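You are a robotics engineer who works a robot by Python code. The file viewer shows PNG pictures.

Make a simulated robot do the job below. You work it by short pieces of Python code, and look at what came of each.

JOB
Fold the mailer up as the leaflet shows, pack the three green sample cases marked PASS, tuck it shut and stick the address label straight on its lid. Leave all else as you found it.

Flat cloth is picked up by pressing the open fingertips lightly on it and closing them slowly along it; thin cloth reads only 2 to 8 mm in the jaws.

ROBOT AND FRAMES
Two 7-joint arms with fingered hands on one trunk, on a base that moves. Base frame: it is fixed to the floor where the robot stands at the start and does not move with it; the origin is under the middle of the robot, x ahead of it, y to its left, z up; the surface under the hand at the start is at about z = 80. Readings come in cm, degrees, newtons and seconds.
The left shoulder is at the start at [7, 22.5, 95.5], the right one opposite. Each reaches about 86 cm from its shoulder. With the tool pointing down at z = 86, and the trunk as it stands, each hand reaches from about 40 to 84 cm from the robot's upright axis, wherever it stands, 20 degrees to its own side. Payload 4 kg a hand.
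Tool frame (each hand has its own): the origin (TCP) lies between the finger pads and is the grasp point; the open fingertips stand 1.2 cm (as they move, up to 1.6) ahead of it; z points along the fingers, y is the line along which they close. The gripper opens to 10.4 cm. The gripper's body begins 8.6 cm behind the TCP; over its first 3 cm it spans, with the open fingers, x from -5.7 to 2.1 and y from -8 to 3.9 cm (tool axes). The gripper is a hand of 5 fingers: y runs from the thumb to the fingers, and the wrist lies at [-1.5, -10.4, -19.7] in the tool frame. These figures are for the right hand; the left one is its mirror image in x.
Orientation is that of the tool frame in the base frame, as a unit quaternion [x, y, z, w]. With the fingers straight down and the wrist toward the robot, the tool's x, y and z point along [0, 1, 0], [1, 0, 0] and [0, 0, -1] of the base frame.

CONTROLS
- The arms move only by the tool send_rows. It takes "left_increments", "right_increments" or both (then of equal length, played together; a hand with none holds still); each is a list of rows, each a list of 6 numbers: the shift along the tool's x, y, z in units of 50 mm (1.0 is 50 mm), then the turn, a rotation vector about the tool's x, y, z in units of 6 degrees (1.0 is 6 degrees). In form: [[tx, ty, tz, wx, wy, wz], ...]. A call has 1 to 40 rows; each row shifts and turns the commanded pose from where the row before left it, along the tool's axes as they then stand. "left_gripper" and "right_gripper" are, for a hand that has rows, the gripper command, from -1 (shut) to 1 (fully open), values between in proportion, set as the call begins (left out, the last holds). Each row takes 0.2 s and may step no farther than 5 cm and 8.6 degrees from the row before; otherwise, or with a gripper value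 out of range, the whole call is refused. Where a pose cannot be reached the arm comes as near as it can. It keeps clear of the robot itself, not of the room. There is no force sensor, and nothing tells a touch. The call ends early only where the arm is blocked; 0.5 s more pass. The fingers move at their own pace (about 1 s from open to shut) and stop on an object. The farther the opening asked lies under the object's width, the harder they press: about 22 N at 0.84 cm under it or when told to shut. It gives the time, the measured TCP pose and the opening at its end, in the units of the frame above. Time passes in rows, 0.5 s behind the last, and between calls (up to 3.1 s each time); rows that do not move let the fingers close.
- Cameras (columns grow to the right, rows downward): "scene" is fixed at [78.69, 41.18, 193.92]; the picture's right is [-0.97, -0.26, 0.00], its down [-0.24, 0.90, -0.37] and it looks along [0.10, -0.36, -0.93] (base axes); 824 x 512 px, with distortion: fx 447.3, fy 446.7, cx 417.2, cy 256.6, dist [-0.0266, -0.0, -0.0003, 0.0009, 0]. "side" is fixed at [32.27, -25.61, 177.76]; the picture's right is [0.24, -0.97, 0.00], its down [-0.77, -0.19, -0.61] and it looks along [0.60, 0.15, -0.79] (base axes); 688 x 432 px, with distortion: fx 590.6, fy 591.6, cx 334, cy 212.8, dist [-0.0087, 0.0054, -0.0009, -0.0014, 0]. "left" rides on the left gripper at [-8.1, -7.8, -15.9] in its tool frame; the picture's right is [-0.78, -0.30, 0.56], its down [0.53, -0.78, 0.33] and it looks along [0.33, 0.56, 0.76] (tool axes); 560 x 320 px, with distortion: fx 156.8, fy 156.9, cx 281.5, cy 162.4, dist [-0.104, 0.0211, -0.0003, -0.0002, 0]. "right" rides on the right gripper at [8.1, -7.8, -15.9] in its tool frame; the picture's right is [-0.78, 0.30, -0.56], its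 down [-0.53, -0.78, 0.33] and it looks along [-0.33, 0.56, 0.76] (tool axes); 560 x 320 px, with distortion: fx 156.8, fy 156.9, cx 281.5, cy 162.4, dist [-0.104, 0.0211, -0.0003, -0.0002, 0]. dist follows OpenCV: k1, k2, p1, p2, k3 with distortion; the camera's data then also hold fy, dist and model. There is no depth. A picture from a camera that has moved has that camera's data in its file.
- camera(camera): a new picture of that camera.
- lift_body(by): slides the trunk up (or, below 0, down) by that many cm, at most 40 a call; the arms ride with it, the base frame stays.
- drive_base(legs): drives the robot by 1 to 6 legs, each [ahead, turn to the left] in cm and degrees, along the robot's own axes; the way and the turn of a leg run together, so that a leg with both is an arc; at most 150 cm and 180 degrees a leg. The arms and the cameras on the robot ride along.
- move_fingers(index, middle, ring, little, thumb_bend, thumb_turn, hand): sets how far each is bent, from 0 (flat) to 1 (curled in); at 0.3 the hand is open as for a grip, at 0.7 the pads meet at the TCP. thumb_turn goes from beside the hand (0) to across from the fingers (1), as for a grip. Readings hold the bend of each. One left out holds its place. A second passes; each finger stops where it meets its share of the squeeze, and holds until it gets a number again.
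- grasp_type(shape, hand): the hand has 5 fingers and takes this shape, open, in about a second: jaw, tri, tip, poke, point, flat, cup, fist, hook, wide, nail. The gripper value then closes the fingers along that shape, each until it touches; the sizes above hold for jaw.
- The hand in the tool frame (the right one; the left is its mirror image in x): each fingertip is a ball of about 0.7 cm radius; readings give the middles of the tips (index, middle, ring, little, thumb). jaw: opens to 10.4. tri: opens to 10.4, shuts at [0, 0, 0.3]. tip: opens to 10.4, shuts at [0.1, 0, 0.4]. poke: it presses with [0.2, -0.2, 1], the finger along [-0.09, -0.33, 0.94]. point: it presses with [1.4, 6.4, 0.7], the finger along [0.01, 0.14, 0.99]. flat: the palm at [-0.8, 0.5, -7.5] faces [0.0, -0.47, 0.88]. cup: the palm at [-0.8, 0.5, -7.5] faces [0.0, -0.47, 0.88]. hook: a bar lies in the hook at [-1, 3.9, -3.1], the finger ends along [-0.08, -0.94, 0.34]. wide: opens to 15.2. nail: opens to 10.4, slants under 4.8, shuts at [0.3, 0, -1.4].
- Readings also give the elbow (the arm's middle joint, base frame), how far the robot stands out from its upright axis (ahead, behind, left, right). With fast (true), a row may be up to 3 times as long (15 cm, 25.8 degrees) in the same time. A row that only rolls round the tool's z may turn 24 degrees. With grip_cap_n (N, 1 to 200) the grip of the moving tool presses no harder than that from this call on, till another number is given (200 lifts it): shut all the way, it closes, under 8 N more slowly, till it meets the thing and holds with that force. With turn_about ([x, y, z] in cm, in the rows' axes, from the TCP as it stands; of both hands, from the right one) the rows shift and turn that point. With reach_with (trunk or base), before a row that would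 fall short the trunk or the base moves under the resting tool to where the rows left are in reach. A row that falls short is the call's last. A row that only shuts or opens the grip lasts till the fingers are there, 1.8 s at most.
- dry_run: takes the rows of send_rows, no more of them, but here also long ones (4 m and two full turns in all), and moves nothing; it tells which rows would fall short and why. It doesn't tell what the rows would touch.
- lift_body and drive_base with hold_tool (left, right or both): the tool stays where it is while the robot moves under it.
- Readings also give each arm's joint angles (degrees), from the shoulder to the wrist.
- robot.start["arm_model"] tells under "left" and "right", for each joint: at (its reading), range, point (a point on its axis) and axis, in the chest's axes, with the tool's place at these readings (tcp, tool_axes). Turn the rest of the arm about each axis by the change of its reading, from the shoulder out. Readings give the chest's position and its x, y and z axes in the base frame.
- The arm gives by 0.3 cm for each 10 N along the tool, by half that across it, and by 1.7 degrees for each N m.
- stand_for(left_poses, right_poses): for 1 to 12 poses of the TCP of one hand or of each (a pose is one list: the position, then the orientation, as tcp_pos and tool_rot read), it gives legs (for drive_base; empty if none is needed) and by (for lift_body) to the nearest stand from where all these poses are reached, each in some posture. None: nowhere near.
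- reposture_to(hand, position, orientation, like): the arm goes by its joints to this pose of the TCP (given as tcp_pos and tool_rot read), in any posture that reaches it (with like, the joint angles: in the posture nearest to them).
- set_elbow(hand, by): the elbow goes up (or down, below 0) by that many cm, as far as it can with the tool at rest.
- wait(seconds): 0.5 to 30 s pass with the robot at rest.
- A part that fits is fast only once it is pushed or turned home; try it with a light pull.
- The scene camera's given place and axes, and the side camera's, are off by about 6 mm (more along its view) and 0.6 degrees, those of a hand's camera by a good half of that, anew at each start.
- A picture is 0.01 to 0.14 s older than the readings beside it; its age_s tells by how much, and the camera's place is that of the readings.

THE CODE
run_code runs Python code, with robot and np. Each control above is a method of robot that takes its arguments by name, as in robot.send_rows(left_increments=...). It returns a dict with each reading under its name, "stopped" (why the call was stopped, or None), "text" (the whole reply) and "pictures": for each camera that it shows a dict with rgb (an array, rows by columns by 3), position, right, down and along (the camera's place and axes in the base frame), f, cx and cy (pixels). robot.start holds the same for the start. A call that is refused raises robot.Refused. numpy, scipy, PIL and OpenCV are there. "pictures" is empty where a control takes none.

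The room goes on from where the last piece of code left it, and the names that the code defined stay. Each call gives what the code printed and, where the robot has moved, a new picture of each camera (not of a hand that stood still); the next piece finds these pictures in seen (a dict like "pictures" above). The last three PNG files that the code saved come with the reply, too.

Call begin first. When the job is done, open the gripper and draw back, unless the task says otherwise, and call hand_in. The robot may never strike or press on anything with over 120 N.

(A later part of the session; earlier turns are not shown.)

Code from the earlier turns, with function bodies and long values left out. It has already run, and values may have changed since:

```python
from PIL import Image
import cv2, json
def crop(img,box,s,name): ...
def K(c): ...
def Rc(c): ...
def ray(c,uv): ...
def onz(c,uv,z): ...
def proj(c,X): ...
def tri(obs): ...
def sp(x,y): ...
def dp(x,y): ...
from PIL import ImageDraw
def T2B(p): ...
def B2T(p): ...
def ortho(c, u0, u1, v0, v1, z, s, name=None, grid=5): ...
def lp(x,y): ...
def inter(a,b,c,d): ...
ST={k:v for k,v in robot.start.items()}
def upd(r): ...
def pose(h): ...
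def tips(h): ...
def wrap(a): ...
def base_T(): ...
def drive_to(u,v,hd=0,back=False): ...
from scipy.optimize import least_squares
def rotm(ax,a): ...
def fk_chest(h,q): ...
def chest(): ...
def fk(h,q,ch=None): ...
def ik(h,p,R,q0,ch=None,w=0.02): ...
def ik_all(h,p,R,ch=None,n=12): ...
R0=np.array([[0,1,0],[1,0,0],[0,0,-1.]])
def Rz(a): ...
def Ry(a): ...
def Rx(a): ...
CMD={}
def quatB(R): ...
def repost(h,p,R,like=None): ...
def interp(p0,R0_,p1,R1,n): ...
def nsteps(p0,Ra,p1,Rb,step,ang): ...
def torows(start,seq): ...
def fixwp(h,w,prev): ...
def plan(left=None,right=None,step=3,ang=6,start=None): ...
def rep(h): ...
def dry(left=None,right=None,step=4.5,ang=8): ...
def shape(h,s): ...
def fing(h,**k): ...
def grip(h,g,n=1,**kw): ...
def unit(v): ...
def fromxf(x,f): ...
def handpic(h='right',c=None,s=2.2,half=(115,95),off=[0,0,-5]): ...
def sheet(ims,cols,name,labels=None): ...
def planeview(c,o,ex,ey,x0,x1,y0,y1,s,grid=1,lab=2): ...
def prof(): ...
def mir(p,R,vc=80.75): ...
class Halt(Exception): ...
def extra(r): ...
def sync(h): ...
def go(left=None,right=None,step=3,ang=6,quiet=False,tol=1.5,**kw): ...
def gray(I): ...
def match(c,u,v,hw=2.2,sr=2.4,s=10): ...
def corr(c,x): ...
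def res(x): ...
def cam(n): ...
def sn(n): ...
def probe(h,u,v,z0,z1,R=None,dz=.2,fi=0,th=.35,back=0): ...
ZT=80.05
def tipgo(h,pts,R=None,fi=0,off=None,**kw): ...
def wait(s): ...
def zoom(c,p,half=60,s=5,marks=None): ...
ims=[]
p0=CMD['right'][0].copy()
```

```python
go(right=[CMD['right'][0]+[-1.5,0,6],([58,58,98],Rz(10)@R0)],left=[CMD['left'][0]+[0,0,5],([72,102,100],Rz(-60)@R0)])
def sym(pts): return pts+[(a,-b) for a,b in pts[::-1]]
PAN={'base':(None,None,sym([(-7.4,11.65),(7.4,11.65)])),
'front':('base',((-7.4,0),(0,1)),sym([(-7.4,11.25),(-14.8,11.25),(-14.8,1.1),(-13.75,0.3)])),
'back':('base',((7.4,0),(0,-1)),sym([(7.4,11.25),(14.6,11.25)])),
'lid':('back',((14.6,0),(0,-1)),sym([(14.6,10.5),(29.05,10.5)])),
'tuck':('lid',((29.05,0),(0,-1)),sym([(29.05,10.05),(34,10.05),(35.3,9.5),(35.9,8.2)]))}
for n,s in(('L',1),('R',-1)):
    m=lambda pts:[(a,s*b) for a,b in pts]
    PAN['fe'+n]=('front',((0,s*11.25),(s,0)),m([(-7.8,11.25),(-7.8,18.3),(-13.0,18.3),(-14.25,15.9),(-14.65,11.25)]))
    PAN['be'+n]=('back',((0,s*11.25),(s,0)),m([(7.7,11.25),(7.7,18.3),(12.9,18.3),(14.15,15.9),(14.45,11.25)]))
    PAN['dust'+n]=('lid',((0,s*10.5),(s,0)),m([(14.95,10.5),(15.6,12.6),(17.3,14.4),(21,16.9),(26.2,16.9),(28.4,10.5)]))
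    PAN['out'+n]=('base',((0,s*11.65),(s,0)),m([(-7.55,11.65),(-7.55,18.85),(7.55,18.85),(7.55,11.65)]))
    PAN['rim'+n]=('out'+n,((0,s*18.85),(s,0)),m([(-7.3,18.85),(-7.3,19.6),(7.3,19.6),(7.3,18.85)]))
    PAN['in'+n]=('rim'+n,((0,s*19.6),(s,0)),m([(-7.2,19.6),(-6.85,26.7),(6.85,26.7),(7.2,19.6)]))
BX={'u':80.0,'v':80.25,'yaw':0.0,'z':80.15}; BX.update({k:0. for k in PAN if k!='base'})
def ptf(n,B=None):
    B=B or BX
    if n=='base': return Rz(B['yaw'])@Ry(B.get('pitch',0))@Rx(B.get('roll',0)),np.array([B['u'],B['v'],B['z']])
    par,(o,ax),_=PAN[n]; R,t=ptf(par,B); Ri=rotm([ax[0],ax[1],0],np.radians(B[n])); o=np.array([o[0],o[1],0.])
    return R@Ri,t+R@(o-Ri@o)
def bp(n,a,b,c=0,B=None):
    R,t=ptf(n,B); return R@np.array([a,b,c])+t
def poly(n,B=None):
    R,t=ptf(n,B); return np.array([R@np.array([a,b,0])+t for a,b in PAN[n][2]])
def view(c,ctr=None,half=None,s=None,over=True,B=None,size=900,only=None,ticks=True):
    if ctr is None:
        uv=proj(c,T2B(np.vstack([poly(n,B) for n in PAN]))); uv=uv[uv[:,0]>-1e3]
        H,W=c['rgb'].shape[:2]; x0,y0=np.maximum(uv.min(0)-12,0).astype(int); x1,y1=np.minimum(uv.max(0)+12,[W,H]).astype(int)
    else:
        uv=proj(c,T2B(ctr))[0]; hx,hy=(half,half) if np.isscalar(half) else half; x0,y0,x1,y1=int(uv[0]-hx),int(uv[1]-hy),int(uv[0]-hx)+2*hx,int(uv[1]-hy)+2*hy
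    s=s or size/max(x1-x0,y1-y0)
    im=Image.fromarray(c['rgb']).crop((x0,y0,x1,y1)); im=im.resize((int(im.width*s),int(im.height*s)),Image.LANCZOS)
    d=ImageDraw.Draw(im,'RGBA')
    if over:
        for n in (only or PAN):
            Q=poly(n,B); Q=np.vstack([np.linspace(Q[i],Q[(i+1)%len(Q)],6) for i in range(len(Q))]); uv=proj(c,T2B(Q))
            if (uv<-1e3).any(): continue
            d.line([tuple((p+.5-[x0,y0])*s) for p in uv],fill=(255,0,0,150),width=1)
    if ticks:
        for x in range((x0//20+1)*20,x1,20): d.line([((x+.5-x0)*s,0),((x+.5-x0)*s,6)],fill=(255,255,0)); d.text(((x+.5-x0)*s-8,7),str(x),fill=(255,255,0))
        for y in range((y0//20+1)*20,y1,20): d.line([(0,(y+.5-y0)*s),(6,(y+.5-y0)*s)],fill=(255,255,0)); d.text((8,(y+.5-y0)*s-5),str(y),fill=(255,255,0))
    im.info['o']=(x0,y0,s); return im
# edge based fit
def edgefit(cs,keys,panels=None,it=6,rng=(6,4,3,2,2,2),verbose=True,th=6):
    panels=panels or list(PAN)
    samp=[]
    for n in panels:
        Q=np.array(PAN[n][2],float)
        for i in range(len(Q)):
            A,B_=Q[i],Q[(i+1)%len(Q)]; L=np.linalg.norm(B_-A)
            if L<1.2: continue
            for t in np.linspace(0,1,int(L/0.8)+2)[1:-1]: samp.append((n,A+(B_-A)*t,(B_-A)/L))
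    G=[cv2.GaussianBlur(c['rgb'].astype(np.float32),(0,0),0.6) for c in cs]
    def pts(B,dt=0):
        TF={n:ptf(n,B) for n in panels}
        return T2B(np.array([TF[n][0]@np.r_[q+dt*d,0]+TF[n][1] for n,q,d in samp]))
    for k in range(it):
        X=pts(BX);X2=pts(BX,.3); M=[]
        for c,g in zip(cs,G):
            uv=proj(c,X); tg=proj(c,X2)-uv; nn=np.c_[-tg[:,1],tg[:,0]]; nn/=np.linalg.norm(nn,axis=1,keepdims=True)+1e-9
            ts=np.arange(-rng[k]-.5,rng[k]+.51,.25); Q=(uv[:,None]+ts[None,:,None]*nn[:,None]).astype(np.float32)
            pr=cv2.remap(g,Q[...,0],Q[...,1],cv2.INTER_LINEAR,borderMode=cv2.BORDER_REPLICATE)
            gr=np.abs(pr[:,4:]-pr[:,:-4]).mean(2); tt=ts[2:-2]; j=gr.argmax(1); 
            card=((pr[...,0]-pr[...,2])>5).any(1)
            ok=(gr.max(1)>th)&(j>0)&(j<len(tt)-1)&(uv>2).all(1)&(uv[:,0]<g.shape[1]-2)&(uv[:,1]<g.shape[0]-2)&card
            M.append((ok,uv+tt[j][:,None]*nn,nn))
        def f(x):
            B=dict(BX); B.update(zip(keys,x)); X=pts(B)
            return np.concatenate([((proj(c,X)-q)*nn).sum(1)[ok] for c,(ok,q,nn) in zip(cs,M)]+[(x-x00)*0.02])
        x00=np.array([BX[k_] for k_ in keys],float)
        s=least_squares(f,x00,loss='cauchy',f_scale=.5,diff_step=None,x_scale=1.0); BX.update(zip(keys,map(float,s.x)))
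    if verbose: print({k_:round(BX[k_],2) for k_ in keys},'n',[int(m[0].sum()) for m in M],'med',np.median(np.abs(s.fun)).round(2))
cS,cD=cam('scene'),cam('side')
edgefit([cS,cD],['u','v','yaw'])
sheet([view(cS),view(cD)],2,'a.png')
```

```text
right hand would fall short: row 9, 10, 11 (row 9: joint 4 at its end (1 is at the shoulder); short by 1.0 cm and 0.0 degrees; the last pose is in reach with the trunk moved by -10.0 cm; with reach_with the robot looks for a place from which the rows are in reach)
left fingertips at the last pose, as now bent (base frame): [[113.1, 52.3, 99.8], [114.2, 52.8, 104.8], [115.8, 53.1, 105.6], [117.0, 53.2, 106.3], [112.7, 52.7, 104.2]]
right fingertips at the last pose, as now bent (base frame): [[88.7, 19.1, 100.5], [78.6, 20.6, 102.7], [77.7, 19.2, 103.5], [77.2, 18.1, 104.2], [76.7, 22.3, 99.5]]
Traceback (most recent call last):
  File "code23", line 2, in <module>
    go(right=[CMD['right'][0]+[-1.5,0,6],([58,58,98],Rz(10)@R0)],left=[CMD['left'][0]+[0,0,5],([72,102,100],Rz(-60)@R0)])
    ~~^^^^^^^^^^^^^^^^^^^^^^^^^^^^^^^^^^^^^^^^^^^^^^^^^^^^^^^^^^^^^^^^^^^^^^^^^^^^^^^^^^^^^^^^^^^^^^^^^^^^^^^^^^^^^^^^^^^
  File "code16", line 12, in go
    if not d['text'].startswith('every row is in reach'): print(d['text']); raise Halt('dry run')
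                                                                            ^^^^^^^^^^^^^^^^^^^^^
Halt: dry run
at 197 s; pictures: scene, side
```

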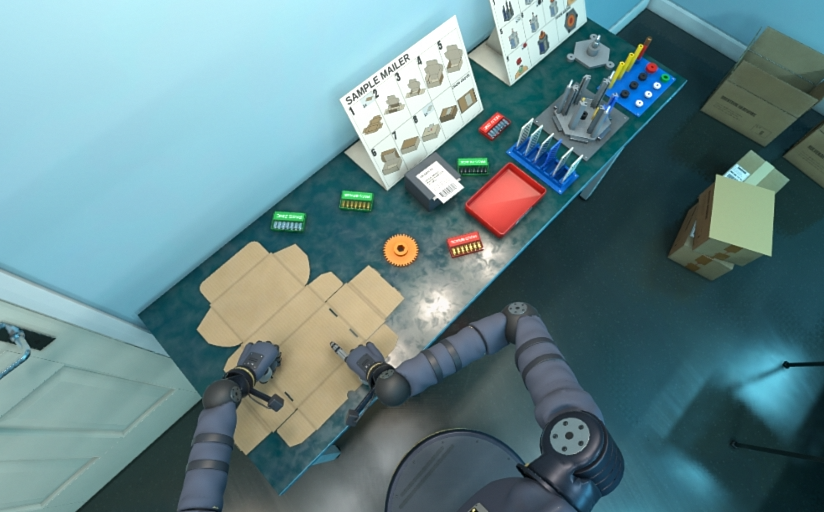

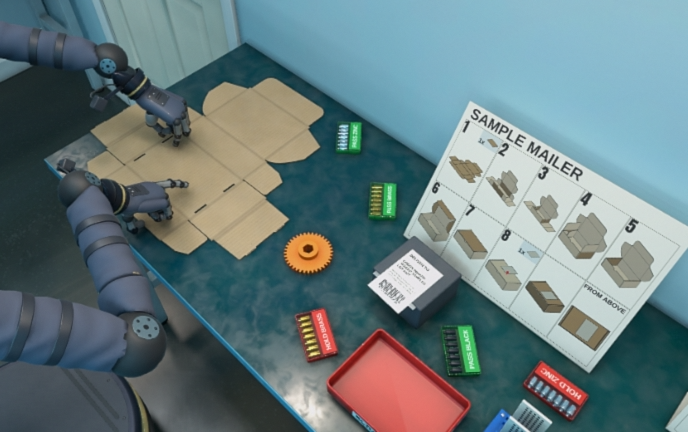

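```python
go(right=[CMD['right'][0]+[-1.0,0,6],([68,56,98],Rz(20)@R0)],left=[CMD['left'][0]+[0,0,5],([76,104,100],Rz(-50)@R0)])
def drive(legs,**k):
    r=upd(robot.drive_base(legs=legs,**k)); sync('left'); sync('right'); print('base',np.array(base_T()),extra(r)); return r
def lift(by,**k):
    r=upd(robot.lift_body(by=by,**k)); sync('left'); sync('right'); print('chest',chest()[0],extra(r)); return r
drive([[-8,0]])
import linecache
src=linecache.getlines('code23'); print(len(src))
if src:
    i=[k for k,l in enumerate(src) if l.startswith('def sym')][0]
    exec(''.join(src[i:]))
```

```text
left at [ 75.79 103.89 100.24] err [-0.21 -0.11  0.24] rot [-0.09 -0.07  0.1 ] open 0.01
right at [68.04 56.04 97.98] err [ 0.04  0.04 -0.02] rot [0.04 0.11 0.18] open 10.82
base [11.87 81.09  1.4 ] []
77
{'u': 80.37, 'v': 80.47, 'yaw': 1.17} n [686, 595] med 0.76
at 201 s; pictures: scene, right, left, side, a.png
```

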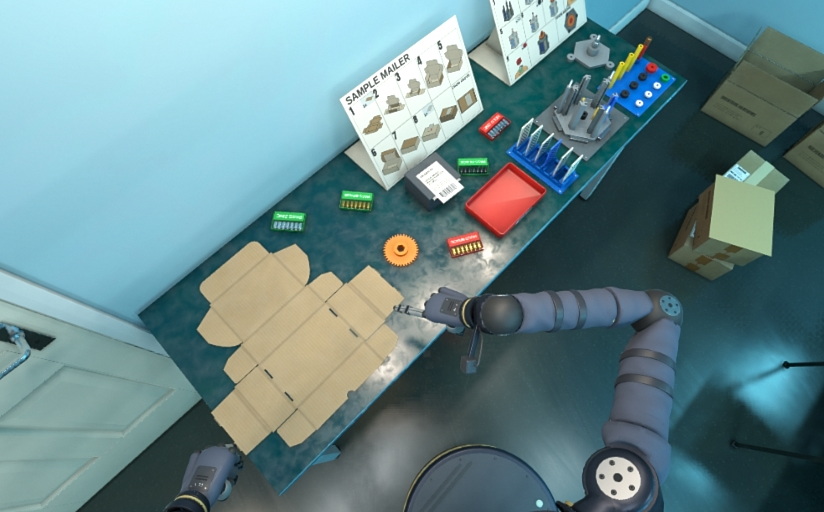

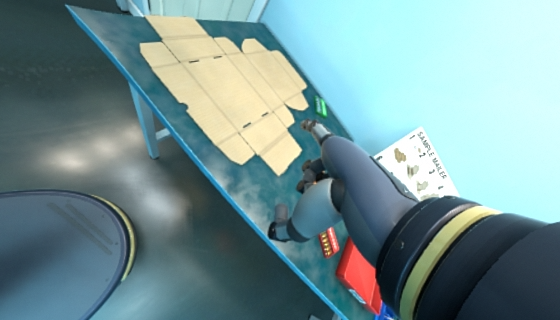

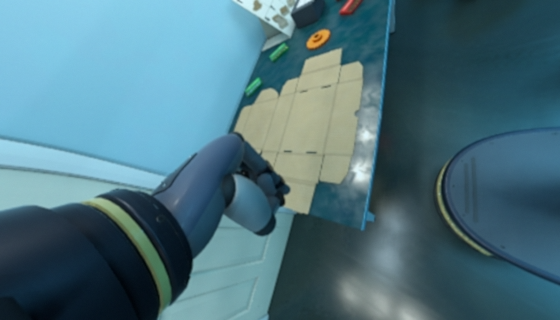

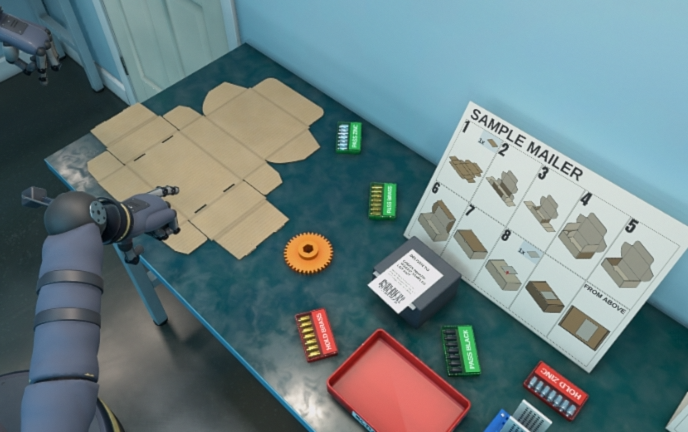

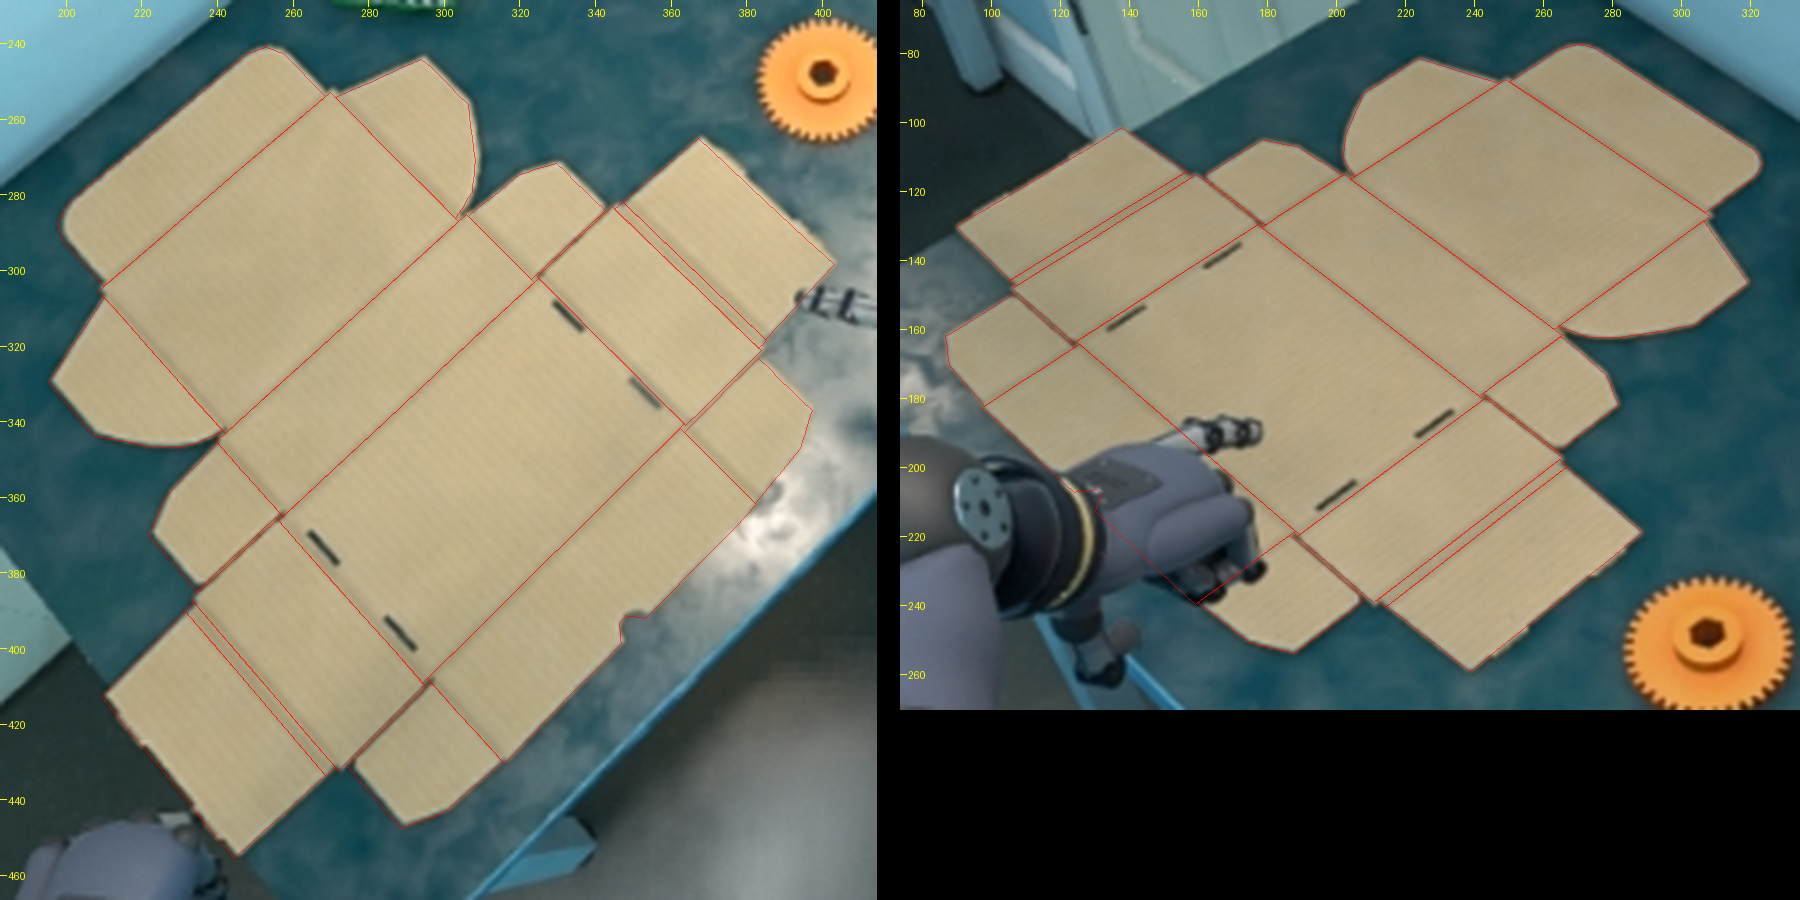

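```python
BX['z']=80.3
shape('left','tip'); grip('left',0.3,n=5); print(ST['left_fingertips'])
def pin2(h,ctr,yaw,press=.35,zs=81.0,via=6):
    # level both tips (index, thumb), middle of them over ctr
    ft=np.array(ST[h+'_fingertips']); d=ft[0]-ft[4]; mid=(ft[0]+ft[4])/2
    R=Rz(yaw)@R0@Rx(-np.degrees(np.arctan2(d[2],d[1])))
    c=np.array([ctr[0],ctr[1],zs])
    if via: go(**{h:[(c+[0,0,via]-R@mid,R)]},quiet=True)
    go(**{h:[(c+[0,0,1]-R@mid,R)]},quiet=True)
    go(**{h:[(c-[0,0,press]-R@mid,R)]},step=.4,quiet=True); print(h,'pin',tips(h)[[0,4]].ravel())
def dragto(h,u,v,yaw,step=1.0,ang=2):
    dR=Rz(yaw-BX['yaw']); c0=np.array([BX['u'],BX['v'],0]); c1=np.array([u,v,0])
    p,R=CMD[h]; go(**{h:[(c1+dR@(p-c0),dR@R)]},step=step,ang=ang); BX.update(u=u,v=v,yaw=yaw)
pin2('left',bp('base',3.5,5.5),-70)
dragto('left',73.3,80.5,0)
cS,cD=cam('scene'),cam('side')
edgefit([cS,cD],['u','v','yaw'])
```

```text
[[-0.04, 4.11, 0.38], [0.96, -0.39, -4.64], [2.43, -0.61, -5.56], [3.73, -0.79, -6.12], [-0.02, -4.22, 0.31]]
left hand would fall short: row 9 (row 9: the arm is stretched; short by 0.6 cm and 0.0 degrees; the last pose is in reach with the trunk moved by -5.0 cm; with reach_with the robot looks for a place from which the rows are in reach)
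left fingertips at the last pose, as now bent (base frame): [[114.8, 28.7, 87.2], [116.4, 33.0, 92.2], [118.1, 33.1, 93.0], [119.3, 33.0, 93.6], [116.2, 36.9, 87.2]]
Traceback (most recent call last):
  File "code25", line 15, in <module>
    pin2('left',bp('base',3.5,5.5),-70)
    ~~~~^^^^^^^^^^^^^^^^^^^^^^^^^^^^^^^
  File "code25", line 9, in pin2
    if via: go(**{h:[(c+[0,0,via]-R@mid,R)]},quiet=True)
            ~~^^^^^^^^^^^^^^^^^^^^^^^^^^^^^^^^^^^^^^^^^^
  File "code16", line 12, in go
    if not d['text'].startswith('every row is in reach'): print(d['text']); raise Halt('dry run')
                                                                            ^^^^^^^^^^^^^^^^^^^^^
Halt: dry run
at 205 s; pictures: scene, left, side
```

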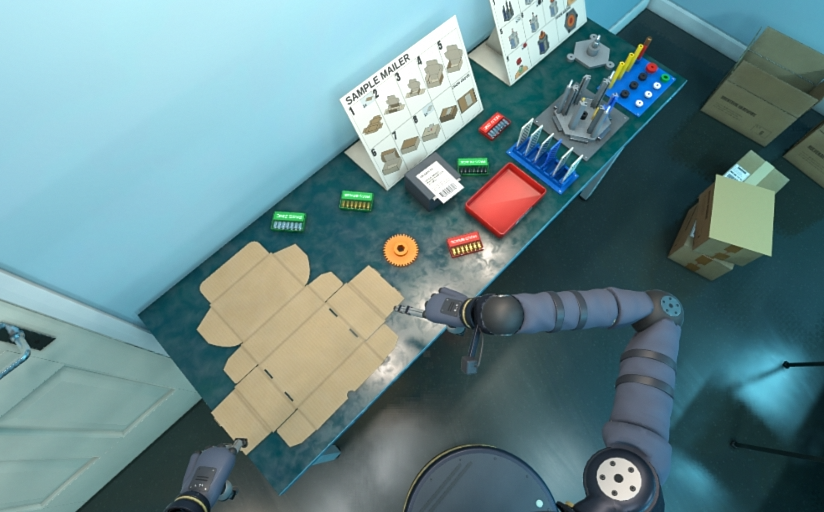

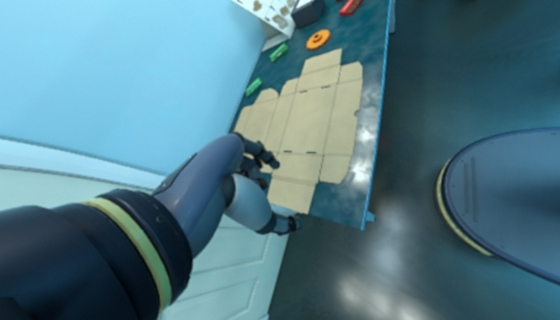

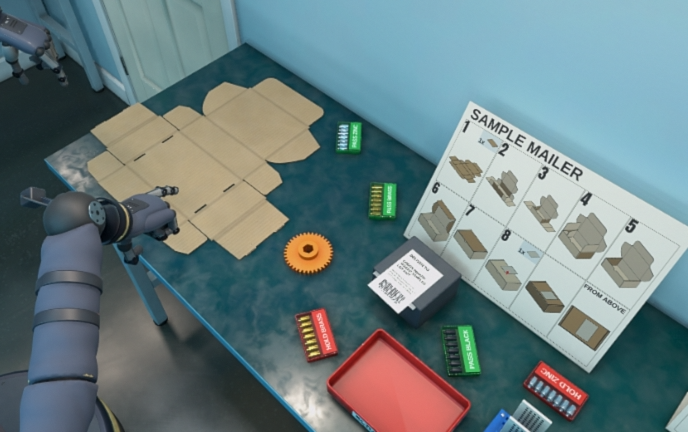

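```python
drive([[3.5,0]])
pin2('left',bp('base',3.5,5.5),-70)
dragto('left',73.3,80.5,0)
cS,cD=cam('scene'),cam('side')
edgefit([cS,cD],['u','v','yaw'])
```

```text
base [14.93 81.39  1.3 ] []
left pin [85.32 81.9  81.03 82.46 89.84 81.08]
left at [77.03 85.65 81.41] err [ 0.19 -0.31  0.41] rot [ 0.18 -0.35 -0.08] open 6.46
{'u': 72.94, 'v': 80.69, 'yaw': 0.62} n [342, 194] med 0.74
at 212 s; pictures: scene, right, left, side
```

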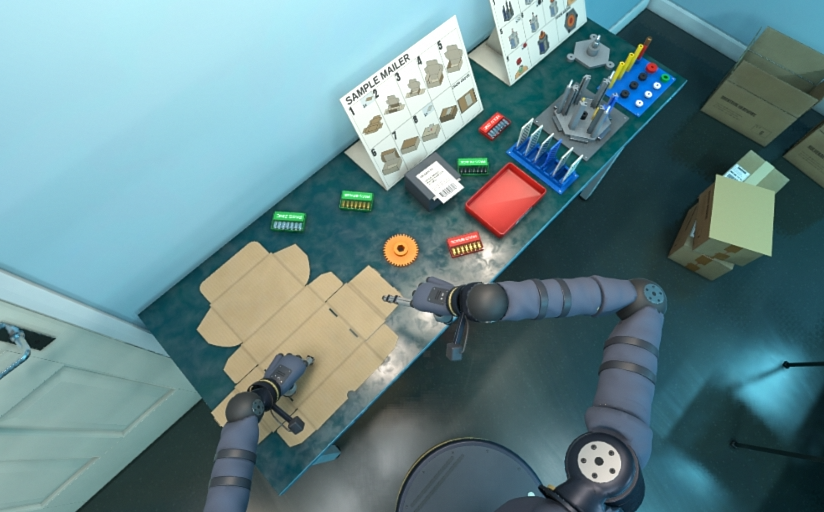

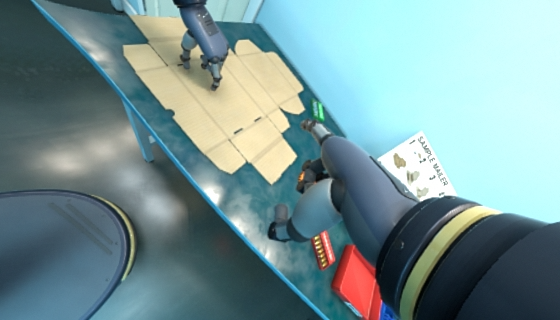

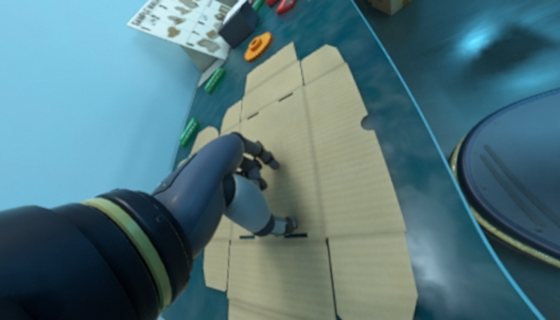

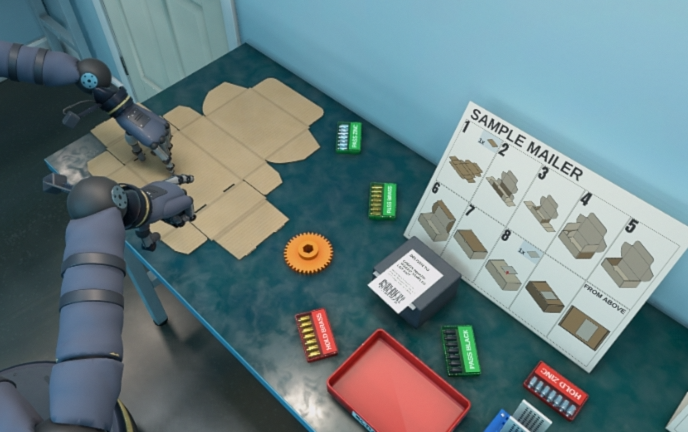

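```python
BX.update(u=80.37,v=80.47,yaw=1.17)
go(left=[CMD['left'][0]+[0,0,4]])
shape('left','wide'); grip('left',0.8,n=5); print(ST['left_fingertips'])
pin2('left',bp('base',1.0,2.5),-75,via=4)
print(tips('left'))
dragto('left',78.3,80.5,0.8)
BX.update(u=79.3)
cS,cD=cam('scene'),cam('side')
edgefit([cS,cD],['u','v','yaw'],rng=(8,6,4,2,2,2))
view(cS).save('a.png')
```

```text
left at [76.86 85.84 84.92] err [ 0.01 -0.12 -0.08] rot [ 0.04 -0.03 -0.08] open 6.61
[[-0.65, 7.45, -0.69], [1.14, 7.49, -0.66], [2.75, 7.61, -0.98], [4.39, 7.22, -3.1], [-0.04, -7.51, -0.73]]
left pin [83.01 75.58 80.96 79.63 90.38 80.89]
[[83.01 75.58 80.96]
 [84.57 75.92 80.96]
 [86.21 76.38 81.21]
 [87.69 77.2  83.33]
 [79.63 90.38 80.89]]
left at [79.79 83.06 80.16] err [ 0.18 -0.01  0.22] rot [-0.49 -0.22 -0.26] open 13.69
{'u': 80.36, 'v': 80.42, 'yaw': 1.12} n [588, 485] med 0.75
at 220 s; pictures: scene, left, side, a.png
```

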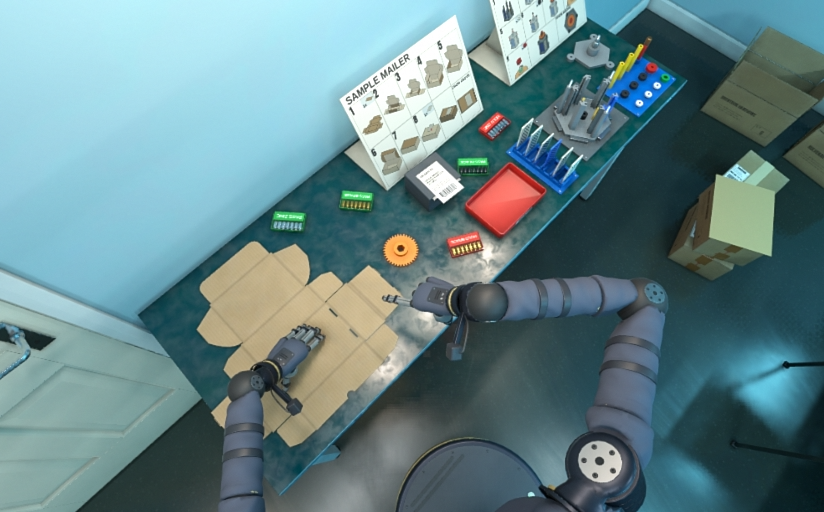

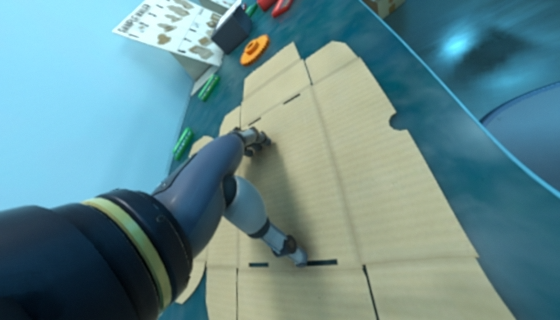

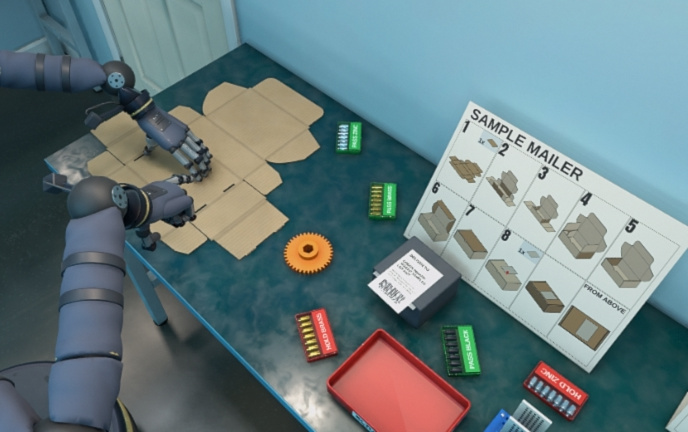

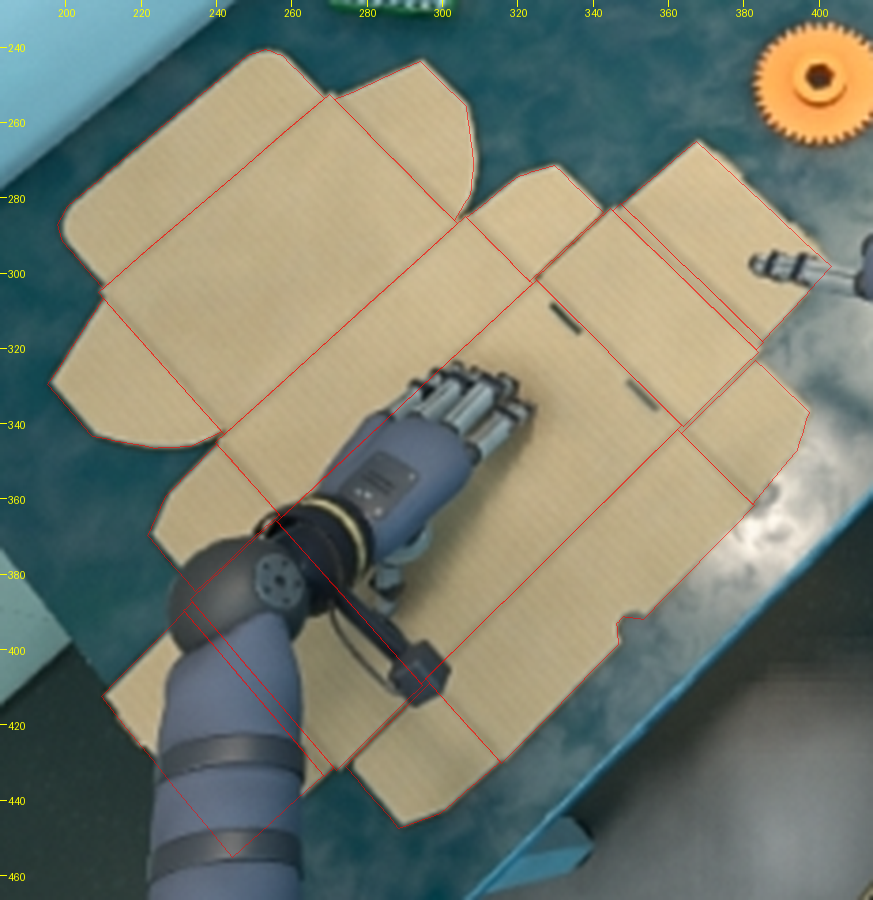

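```python
go(left=[CMD['left'][0]+[0,0,5],([84,100,90],Rz(-20)@R0)],right=[([84,60,92],Rz(20)@R0)])
shape('left','poke'); shape('right','poke'); wait(.5)
def tp(h,p,R=None,fi=0):
    R=R if R is not None else CMD[h][1]
    return (np.array(p,float)-R@np.array(ST[h+'_fingertips'][fi]),R)
def xy(p,z): return np.array([p[0],p[1],z])
L0=bp('base',9.0,22.5);R0p=bp('base',9.0,-22.5)
go(left=[tp('left',xy(L0,84)),tp('left',xy(L0,81.5))],right=[tp('right',xy(R0p,84)),tp('right',xy(R0p,81.5))])
OL=np.array(ST['left_fingertips'][0]);OR=np.array(ST['right_fingertips'][0])
go(left=[tp('left',xy(L0,80.65))],right=[tp('right',xy(R0p,80.65))],step=.4); print(tips('left')[0],tips('right')[0])
go(left=[tp('left',[85.5,103,80.65])],right=[tp('right',[85.5,58,80.65])],step=.8); print(tips('left')[0],tips('right')[0])
BX.update(u=77.9,yaw=0)
cS,cD=cam('scene'),cam('side')
edgefit([cS,cD],['u','v','yaw'],rng=(8,6,4,2,2,2))
view(cS,size=700).save('a.png')
```

```text
left at [ 84.01 100.19  89.84] err [ 0.01  0.19 -0.16] rot [-0.32 -0.03 -0.23] open 13.64
right at [84.17 59.9  92.12] err [ 0.17 -0.1   0.12] rot [0.04 0.11 0.18] open 10.82
left at [ 88.84 103.29  81.68] err [ 0.02 -0.02 -0.15] rot [-0.34  0.13 -0.01] open 0.0
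right at [89.73 57.74 81.8 ] err [-0.09 -0.08  0.05] rot [0.08 0.22 0.18] open 0.0
left at [ 88.84 103.29  81.14] err [ 0.02 -0.02  0.16] rot [-0.38 -0.28 -0.12] open 0.0
right at [89.93 57.87 81.14] err [-0.16 -0.07  0.27] rot [ 0.11 -0.04  0.18] open 0.0
[ 88.93 103.07  80.81] [89.74 58.06 80.89]
left at [ 85.54 103.09  81.1 ] err [ 0.13 -0.13  0.12] rot [-0.38 -0.28 -0.12] open 0.0
right at [85.57 57.81 81.08] err [-0.12  0.01  0.18] rot [ 0.07 -0.15  0.02] open 0.0
[ 85.63 102.87  80.77] [85.69 58.09 80.68]
{'u': 78.58, 'v': 80.38, 'yaw': 0.73} n [658, 453] med 0.84
at 233 s; pictures: scene, right, left, side, a.png
```

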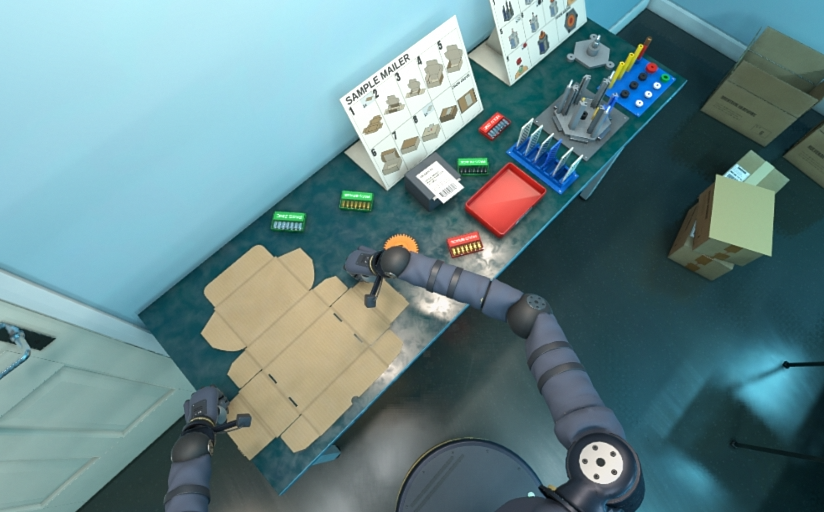

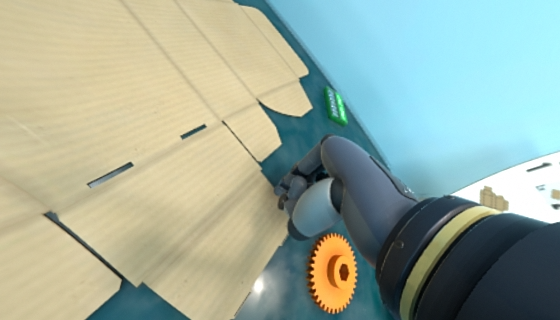

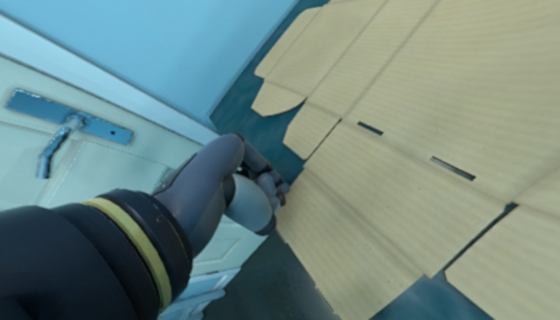

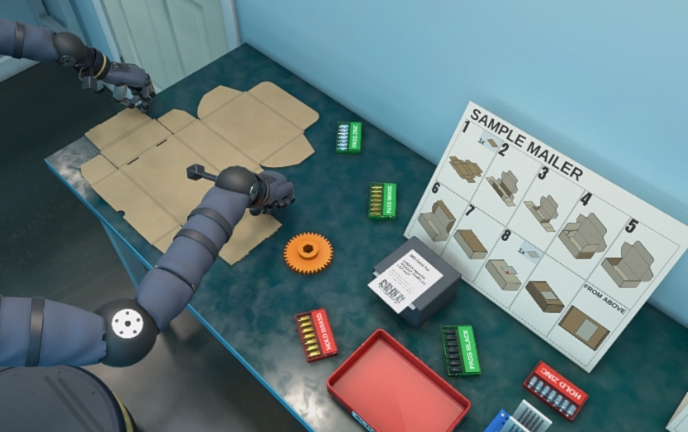

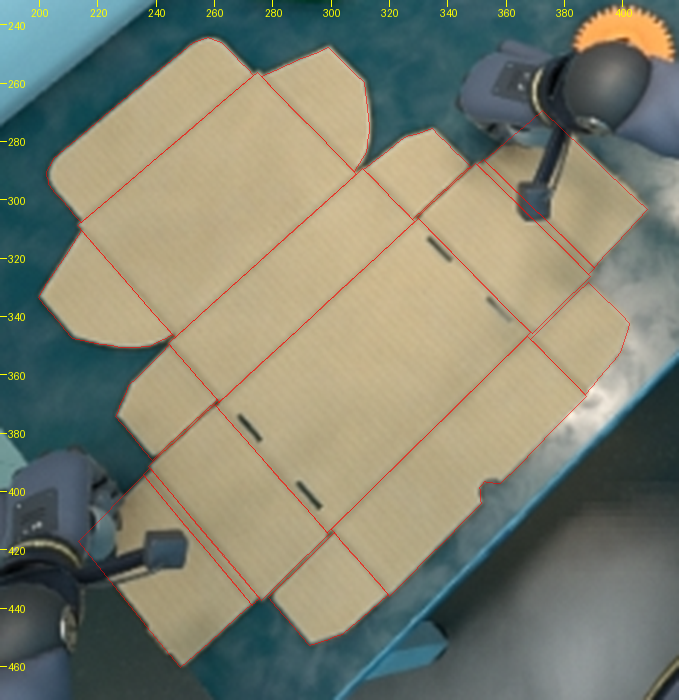

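```python
go(left=[tp('left',[80.2,103,80.65])],right=[tp('right',[80.0,58,80.65])],step=.8); print(tips('left')[0],tips('right')[0])
BX.update(u=73.2,yaw=0)
cS,cD=cam('scene'),cam('side')
edgefit([cS,cD],['u','v','yaw'],rng=(8,6,4,2,2,2))
view(cS,size=700).save('a.png')
```

```text
left at [ 80.23 103.22  81.12] err [0.12 0.01 0.14] rot [-0.54 -0.29 -0.23] open 0.0
right at [79.69 57.52 81.16] err [-0.18 -0.2   0.11] rot [ 0.11 -0.04  0.02] open 0.0
[ 80.24 102.95  80.87] [79.75 57.66 80.85]
{'u': 73.19, 'v': 80.55, 'yaw': -0.3} n [634, 464] med 0.73
at 235 s; pictures: scene, right, left, side, a.png
```

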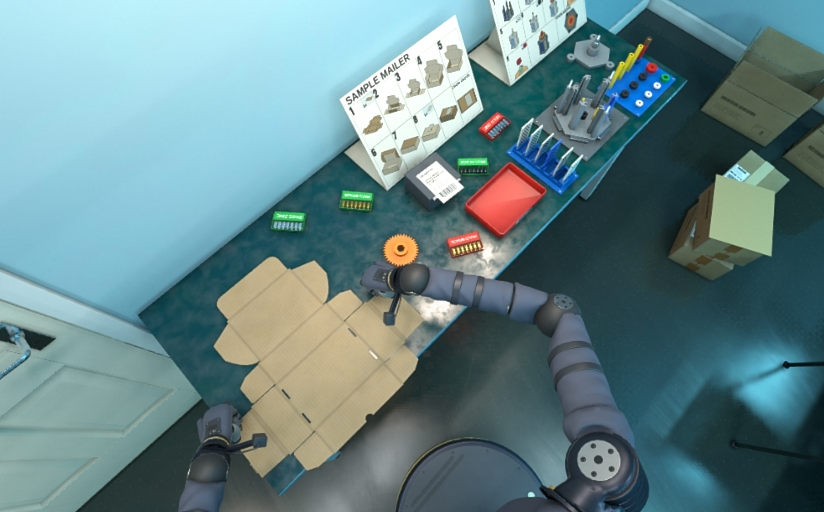

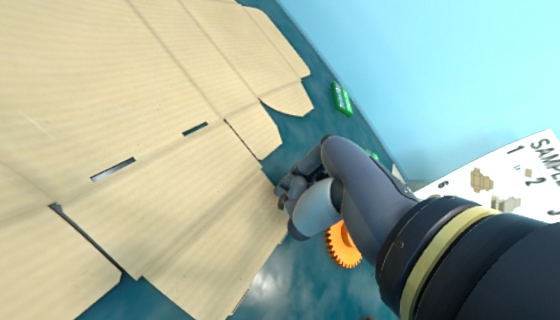

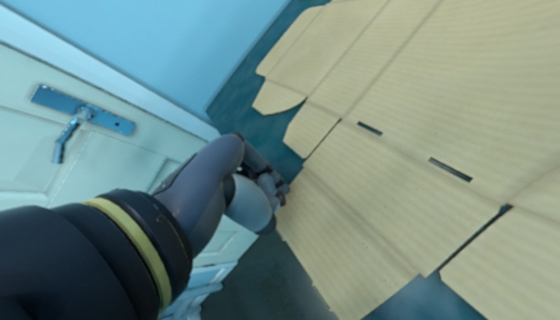

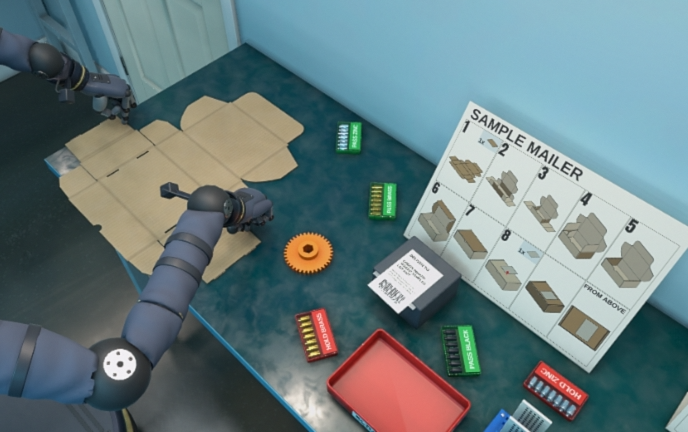

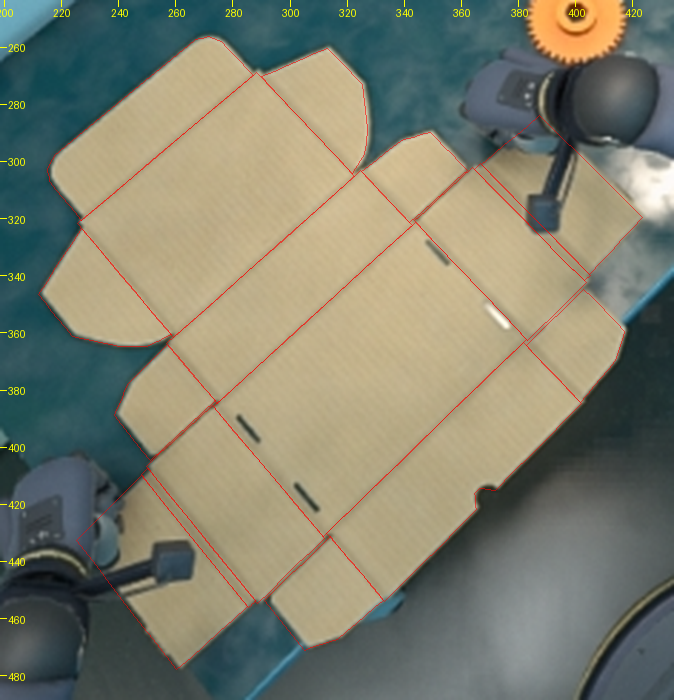

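```python
MCP=np.array([[0.9,2.9,-8.4],[-1.1,3.1,-8.3],[-3.0,2.7,-8.6],[-4.7,2.0,-9.0]]); FL=[(4.6,2.6,1.85),(5.0,2.9,1.9),(4.7,2.7,1.85),(3.7,2.1,1.75)]
def chain(base,tip,L,k,sgn):
    d=tip-base; D_=np.linalg.norm(d); e1=d/D_
    def en(t): 
        a=np.array([0,t,t*(1+k)]); return np.array([np.dot(L,np.cos(a)),np.dot(L,np.sin(a))]),a
    ts=np.linspace(0,1.9,96); t=ts[np.argmin([abs(np.linalg.norm(en(t)[0])-D_) for t in ts])]
    e,a=en(t); a=a-np.arctan2(e[1],e[0]); e2=unit(np.cross([sgn,0,0],e1))
    P_=[base]
    for l,ai in zip(L,a): P_.append(P_[-1]+l*(np.cos(ai)*e1+np.sin(ai)*e2))
    P_[-1]=tip; return P_
_sc={}
def hand_spheres(h,ft=None):
    ft=np.array(ST[h+'_fingertips'] if ft is None else ft,float); key=(h,ft.round(1).tobytes())
    if key in _sc: return _sc[key]
    m=np.array([-1,1,1]) if h=='left' else np.ones(3); ft=ft*m; C=[];Rr=[];N=[]
    def seg(a,b,r0,r1,n,k=None):
        k=k or max(2,int(np.linalg.norm(b-a)/0.6)+1)
        for t in np.linspace(0,1,k): C.append(a+(b-a)*t); Rr.append(r0+(r1-r0)*t); N.append(n)
    for i,n in enumerate(['index','middle','ring','little']):
        P_=chain(MCP[i],ft[i],FL[i],.7,1)
        seg(P_[0],P_[1],.95,.85,n+'1');seg(P_[1],P_[2],.85,.75,n+'2');seg(P_[2],P_[3],.75,.7,n+'3')
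        seg(MCP[i]+[0,-.8,-.3],np.array([-1.5+(MCP[i][0]+1.9)*.65,-4.2,-11.6]),1.25,1.7,'palm',7)
    P_=chain(np.array([0.8,-3.1,-9.7]),ft[4],(4.6,3.3,2.5),1.3,-1)
    seg(P_[0],P_[1],1.5,1.25,'thumb1');seg(P_[1],P_[2],1.0,.85,'thumb2');seg(P_[2],P_[3],.85,.75,'thumb3')
    seg(np.array([-1.5,-6.2,-14.0]),np.array([-1.5,-8,-16.5]),3.3,3.4,'wrist',3); C.append(np.array([-1.5,-10.4,-19.7]));Rr.append(4.6);N.append('wrist')
    seg(np.array([1.5,-7.8,-16.2]),np.array([7,-8.3,-17]),1,1,'cam',4); C.append(np.array([8.5,-8.4,-16.8]));Rr.append(2.6);N.append('cam')
    _sc[key]=(np.array(C)*m,np.array(Rr),np.array(N)); return _sc[key]
def polydist(n,X,B=None):
    R,t=ptf(n,B); q=(X-t)@R; Q=np.array(PAN[n][2],float); A=Q;Bq=np.roll(Q,-1,0); E=Bq-A
    w=q[:,None,:2]-A[None]; s=np.clip((w*E).sum(2)/((E*E).sum(1)+1e-9),0,1); d=np.linalg.norm(w-s[...,None]*E,axis=2).min(1)
    y=q[:,1:2]; cond=((A[:,1]>y)!=(Bq[:,1]>y))&(q[:,0:1]<A[:,0]+(y-A[:,1])*E[:,0]/(E[:,1]+1e-12))
    d[cond.sum(1)%2==1]=0
    return np.hypot(d,q[:,2])-0.1
def tabledist(X):
    d=np.c_[np.maximum(60.4-X[:,0],0),np.maximum(X[:,1]-106.7,0),np.maximum(X[:,2]-ZT,0)+np.maximum(76.5-X[:,2],0)]
    r=np.linalg.norm(d,axis=1); return np.where(r>0,r,np.maximum(X[:,2]-ZT,np.maximum(60.4-X[:,0],X[:,1]-106.7)))
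def clear(h,ps,B=None,th=0.5,ft=None,other=None):
    p,R=ps; C,r,N=hand_spheres(h,ft); X=p+C@R.T; out={}
    def add(n,d):
        for lab in set(N[d<th]): out[(str(lab),n)]=round(float(d[N==lab].min()),1)
    for n in PAN: add(n,polydist(n,X,B)-r)
    add('table',tabledist(X)-r); add('wall',120.2-X[:,0]-r)
    if other is not None:
        o='left' if h=='right' else 'right'; C2,r2,_=hand_spheres(o); X2=other[0]+C2@other[1].T
        add('hand',(np.linalg.norm(X[:,None]-X2[None],axis=2)-r2).min(1)-r-1.0)
    return out
def withB(**k): B=dict(BX); B.update(k); return B
go(left=[CMD['left'][0]+[1,0,6]],right=[CMD['right'][0]+[1,0,6],[66,62,92]])
shape('left','tip'); grip('left',0.3,n=5)
shape('right','point'); wait(.5); print(ST['right_fingertips'])
pin2('left',bp('base',3.5,5.0),-80,via=5,press=.45)
RP=Rz(10)@Ry(-22)@R0
for th in(0,15,30,60,90,120,140):
    B=withB(front=th); t=bp('front',-14.0,-3,-0.8,B); print(th,t,clear('right',tp('right',t,RP),B,other=CMD['left']),clear('left',CMD['left'],B))
```

```text
left at [ 81.33 103.26  86.69] err [ 0.22  0.04 -0.29] rot [-0.34  0.13 -0.23] open 0.0
right at [65.88 61.9  91.98] err [-0.12 -0.1  -0.02] rot [0.   0.   0.02] open 0.0
[[1.44, 6.32, 0.02], [-1.07, -0.67, -5.69], [-2.53, -1.01, -6.32], [-3.66, -1.03, -6.72], [1.85, 3.01, -2.73]]
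left pin [77.53 81.34 80.96 75.96 89.62 81.  ]
0 [59.17 77.62 79.5 ] {('index3', 'front'): -0.7, ('index2', 'front'): -0.1} {('thumb3', 'base'): -0.6, ('index3', 'base'): -0.5, ('thumb3', 'table'): -0.2, ('index3', 'table'): -0.2}
15 [59.19 77.62 81.24] {('index3', 'front'): -0.5, ('index2', 'front'): -0.0} {('thumb3', 'base'): -0.6, ('index3', 'base'): -0.5, ('thumb3', 'table'): -0.2, ('index3', 'table'): -0.2}
30 [59.66 77.62 82.91] {('index3', 'front'): -0.2, ('index2', 'front'): 0.2} {('thumb3', 'base'): -0.6, ('index3', 'base'): -0.5, ('thumb3', 'table'): -0.2, ('index3', 'table'): -0.2}
60 [61.78 77.61 85.62] {('index3', 'front'): 0.0} {('thumb3', 'base'): -0.6, ('index3', 'base'): -0.5, ('thumb3', 'table'): -0.2, ('index3', 'table'): -0.2}
90 [64.97 77.59 86.9 ] {('index3', 'front'): 0.0} {('thumb3', 'base'): -0.6, ('index3', 'base'): -0.5, ('thumb3', 'table'): -0.2, ('index3', 'table'): -0.2}
120 [68.38 77.57 86.42] {('index3', 'front'): -0.0} {('thumb3', 'base'): -0.6, ('index3', 'base'): -0.5, ('thumb3', 'table'): -0.2, ('index3', 'table'): -0.2}
140 [70.31 77.56 85.16] {('index3', 'front'): 0.0} {('thumb3', 'base'): -0.6, ('index3', 'base'): -0.5, ('thumb3', 'table'): -0.2, ('index3', 'table'): -0.2}
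at 247 s; pictures: scene, right, left, side
```

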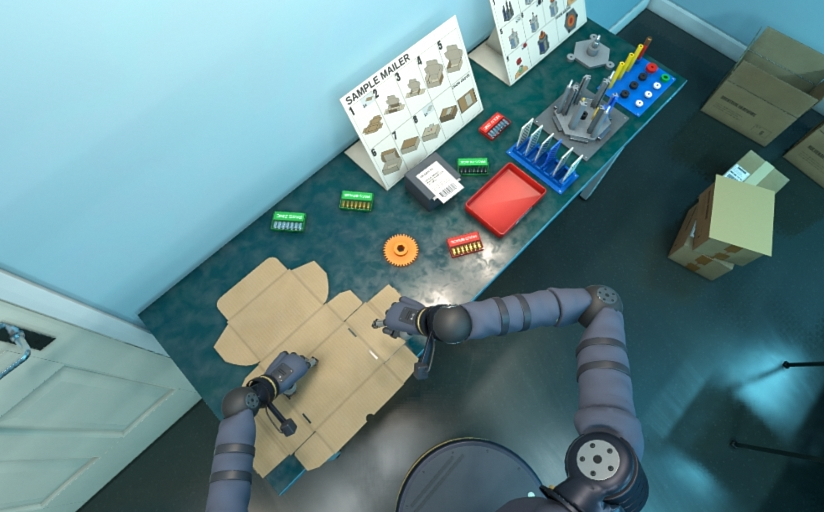

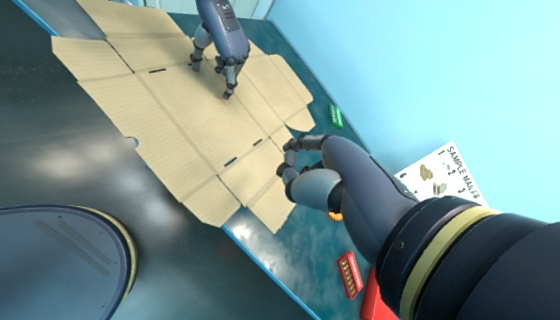

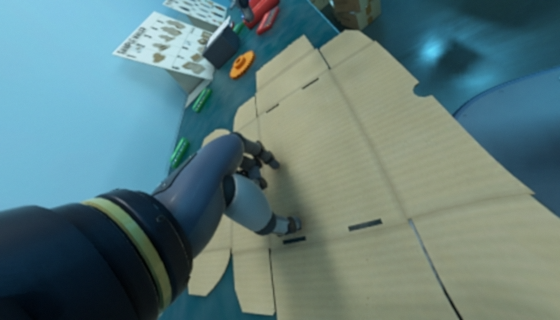

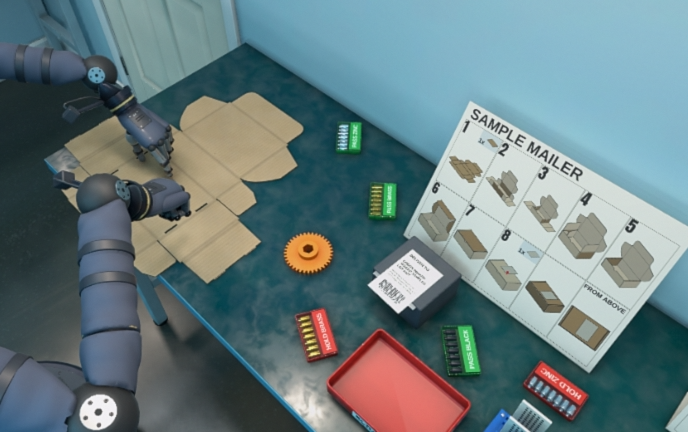

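```python
go(right=[tp('right',[62,72,88],RP),tp('right',[56.3,77.6,84],RP),tp('right',[56.3,77.6,78.3],RP),tp('right',[58.9,77.6,78.3],RP)])
def arc(h,pan,a,b,c,ths,R,fi=0,**B): return [tp(h,bp(pan,a,b,c,withB(**{pan:th},**B)),R,fi) for th in ths]
go(right=arc('right','front',-13.9,-3,-0.8,range(0,61,6),RP),step=1)
BX['front']=60
cS,cD,cL=cam('scene'),cam('side'),cam('left')
edgefit([cS,cD,cL],['front'],['front','feL','feR'])
edgefit([cS,cD,cL],['u','v','yaw','front'])
sheet([view(cS,size=700),view(cL,size=900)],2,'a.png')
```

```text
right at [53.19 75.37 76.  ] err [-0.18  0.21  0.05] rot [ 0.1  -0.16  0.18] open 0.0
right at [56.04 75.11 83.28] err [-0.35 -0.15  0.  ] rot [0.22 0.06 0.05] open 0.0
{'front': 65.35} n [29, 43, 14] med 0.82
{'u': 74.47, 'v': 79.96, 'yaw': 5.22, 'front': 48.72} n [549, 482, 100] med 0.51
at 252 s; pictures: scene, right, left, side, a.png
```

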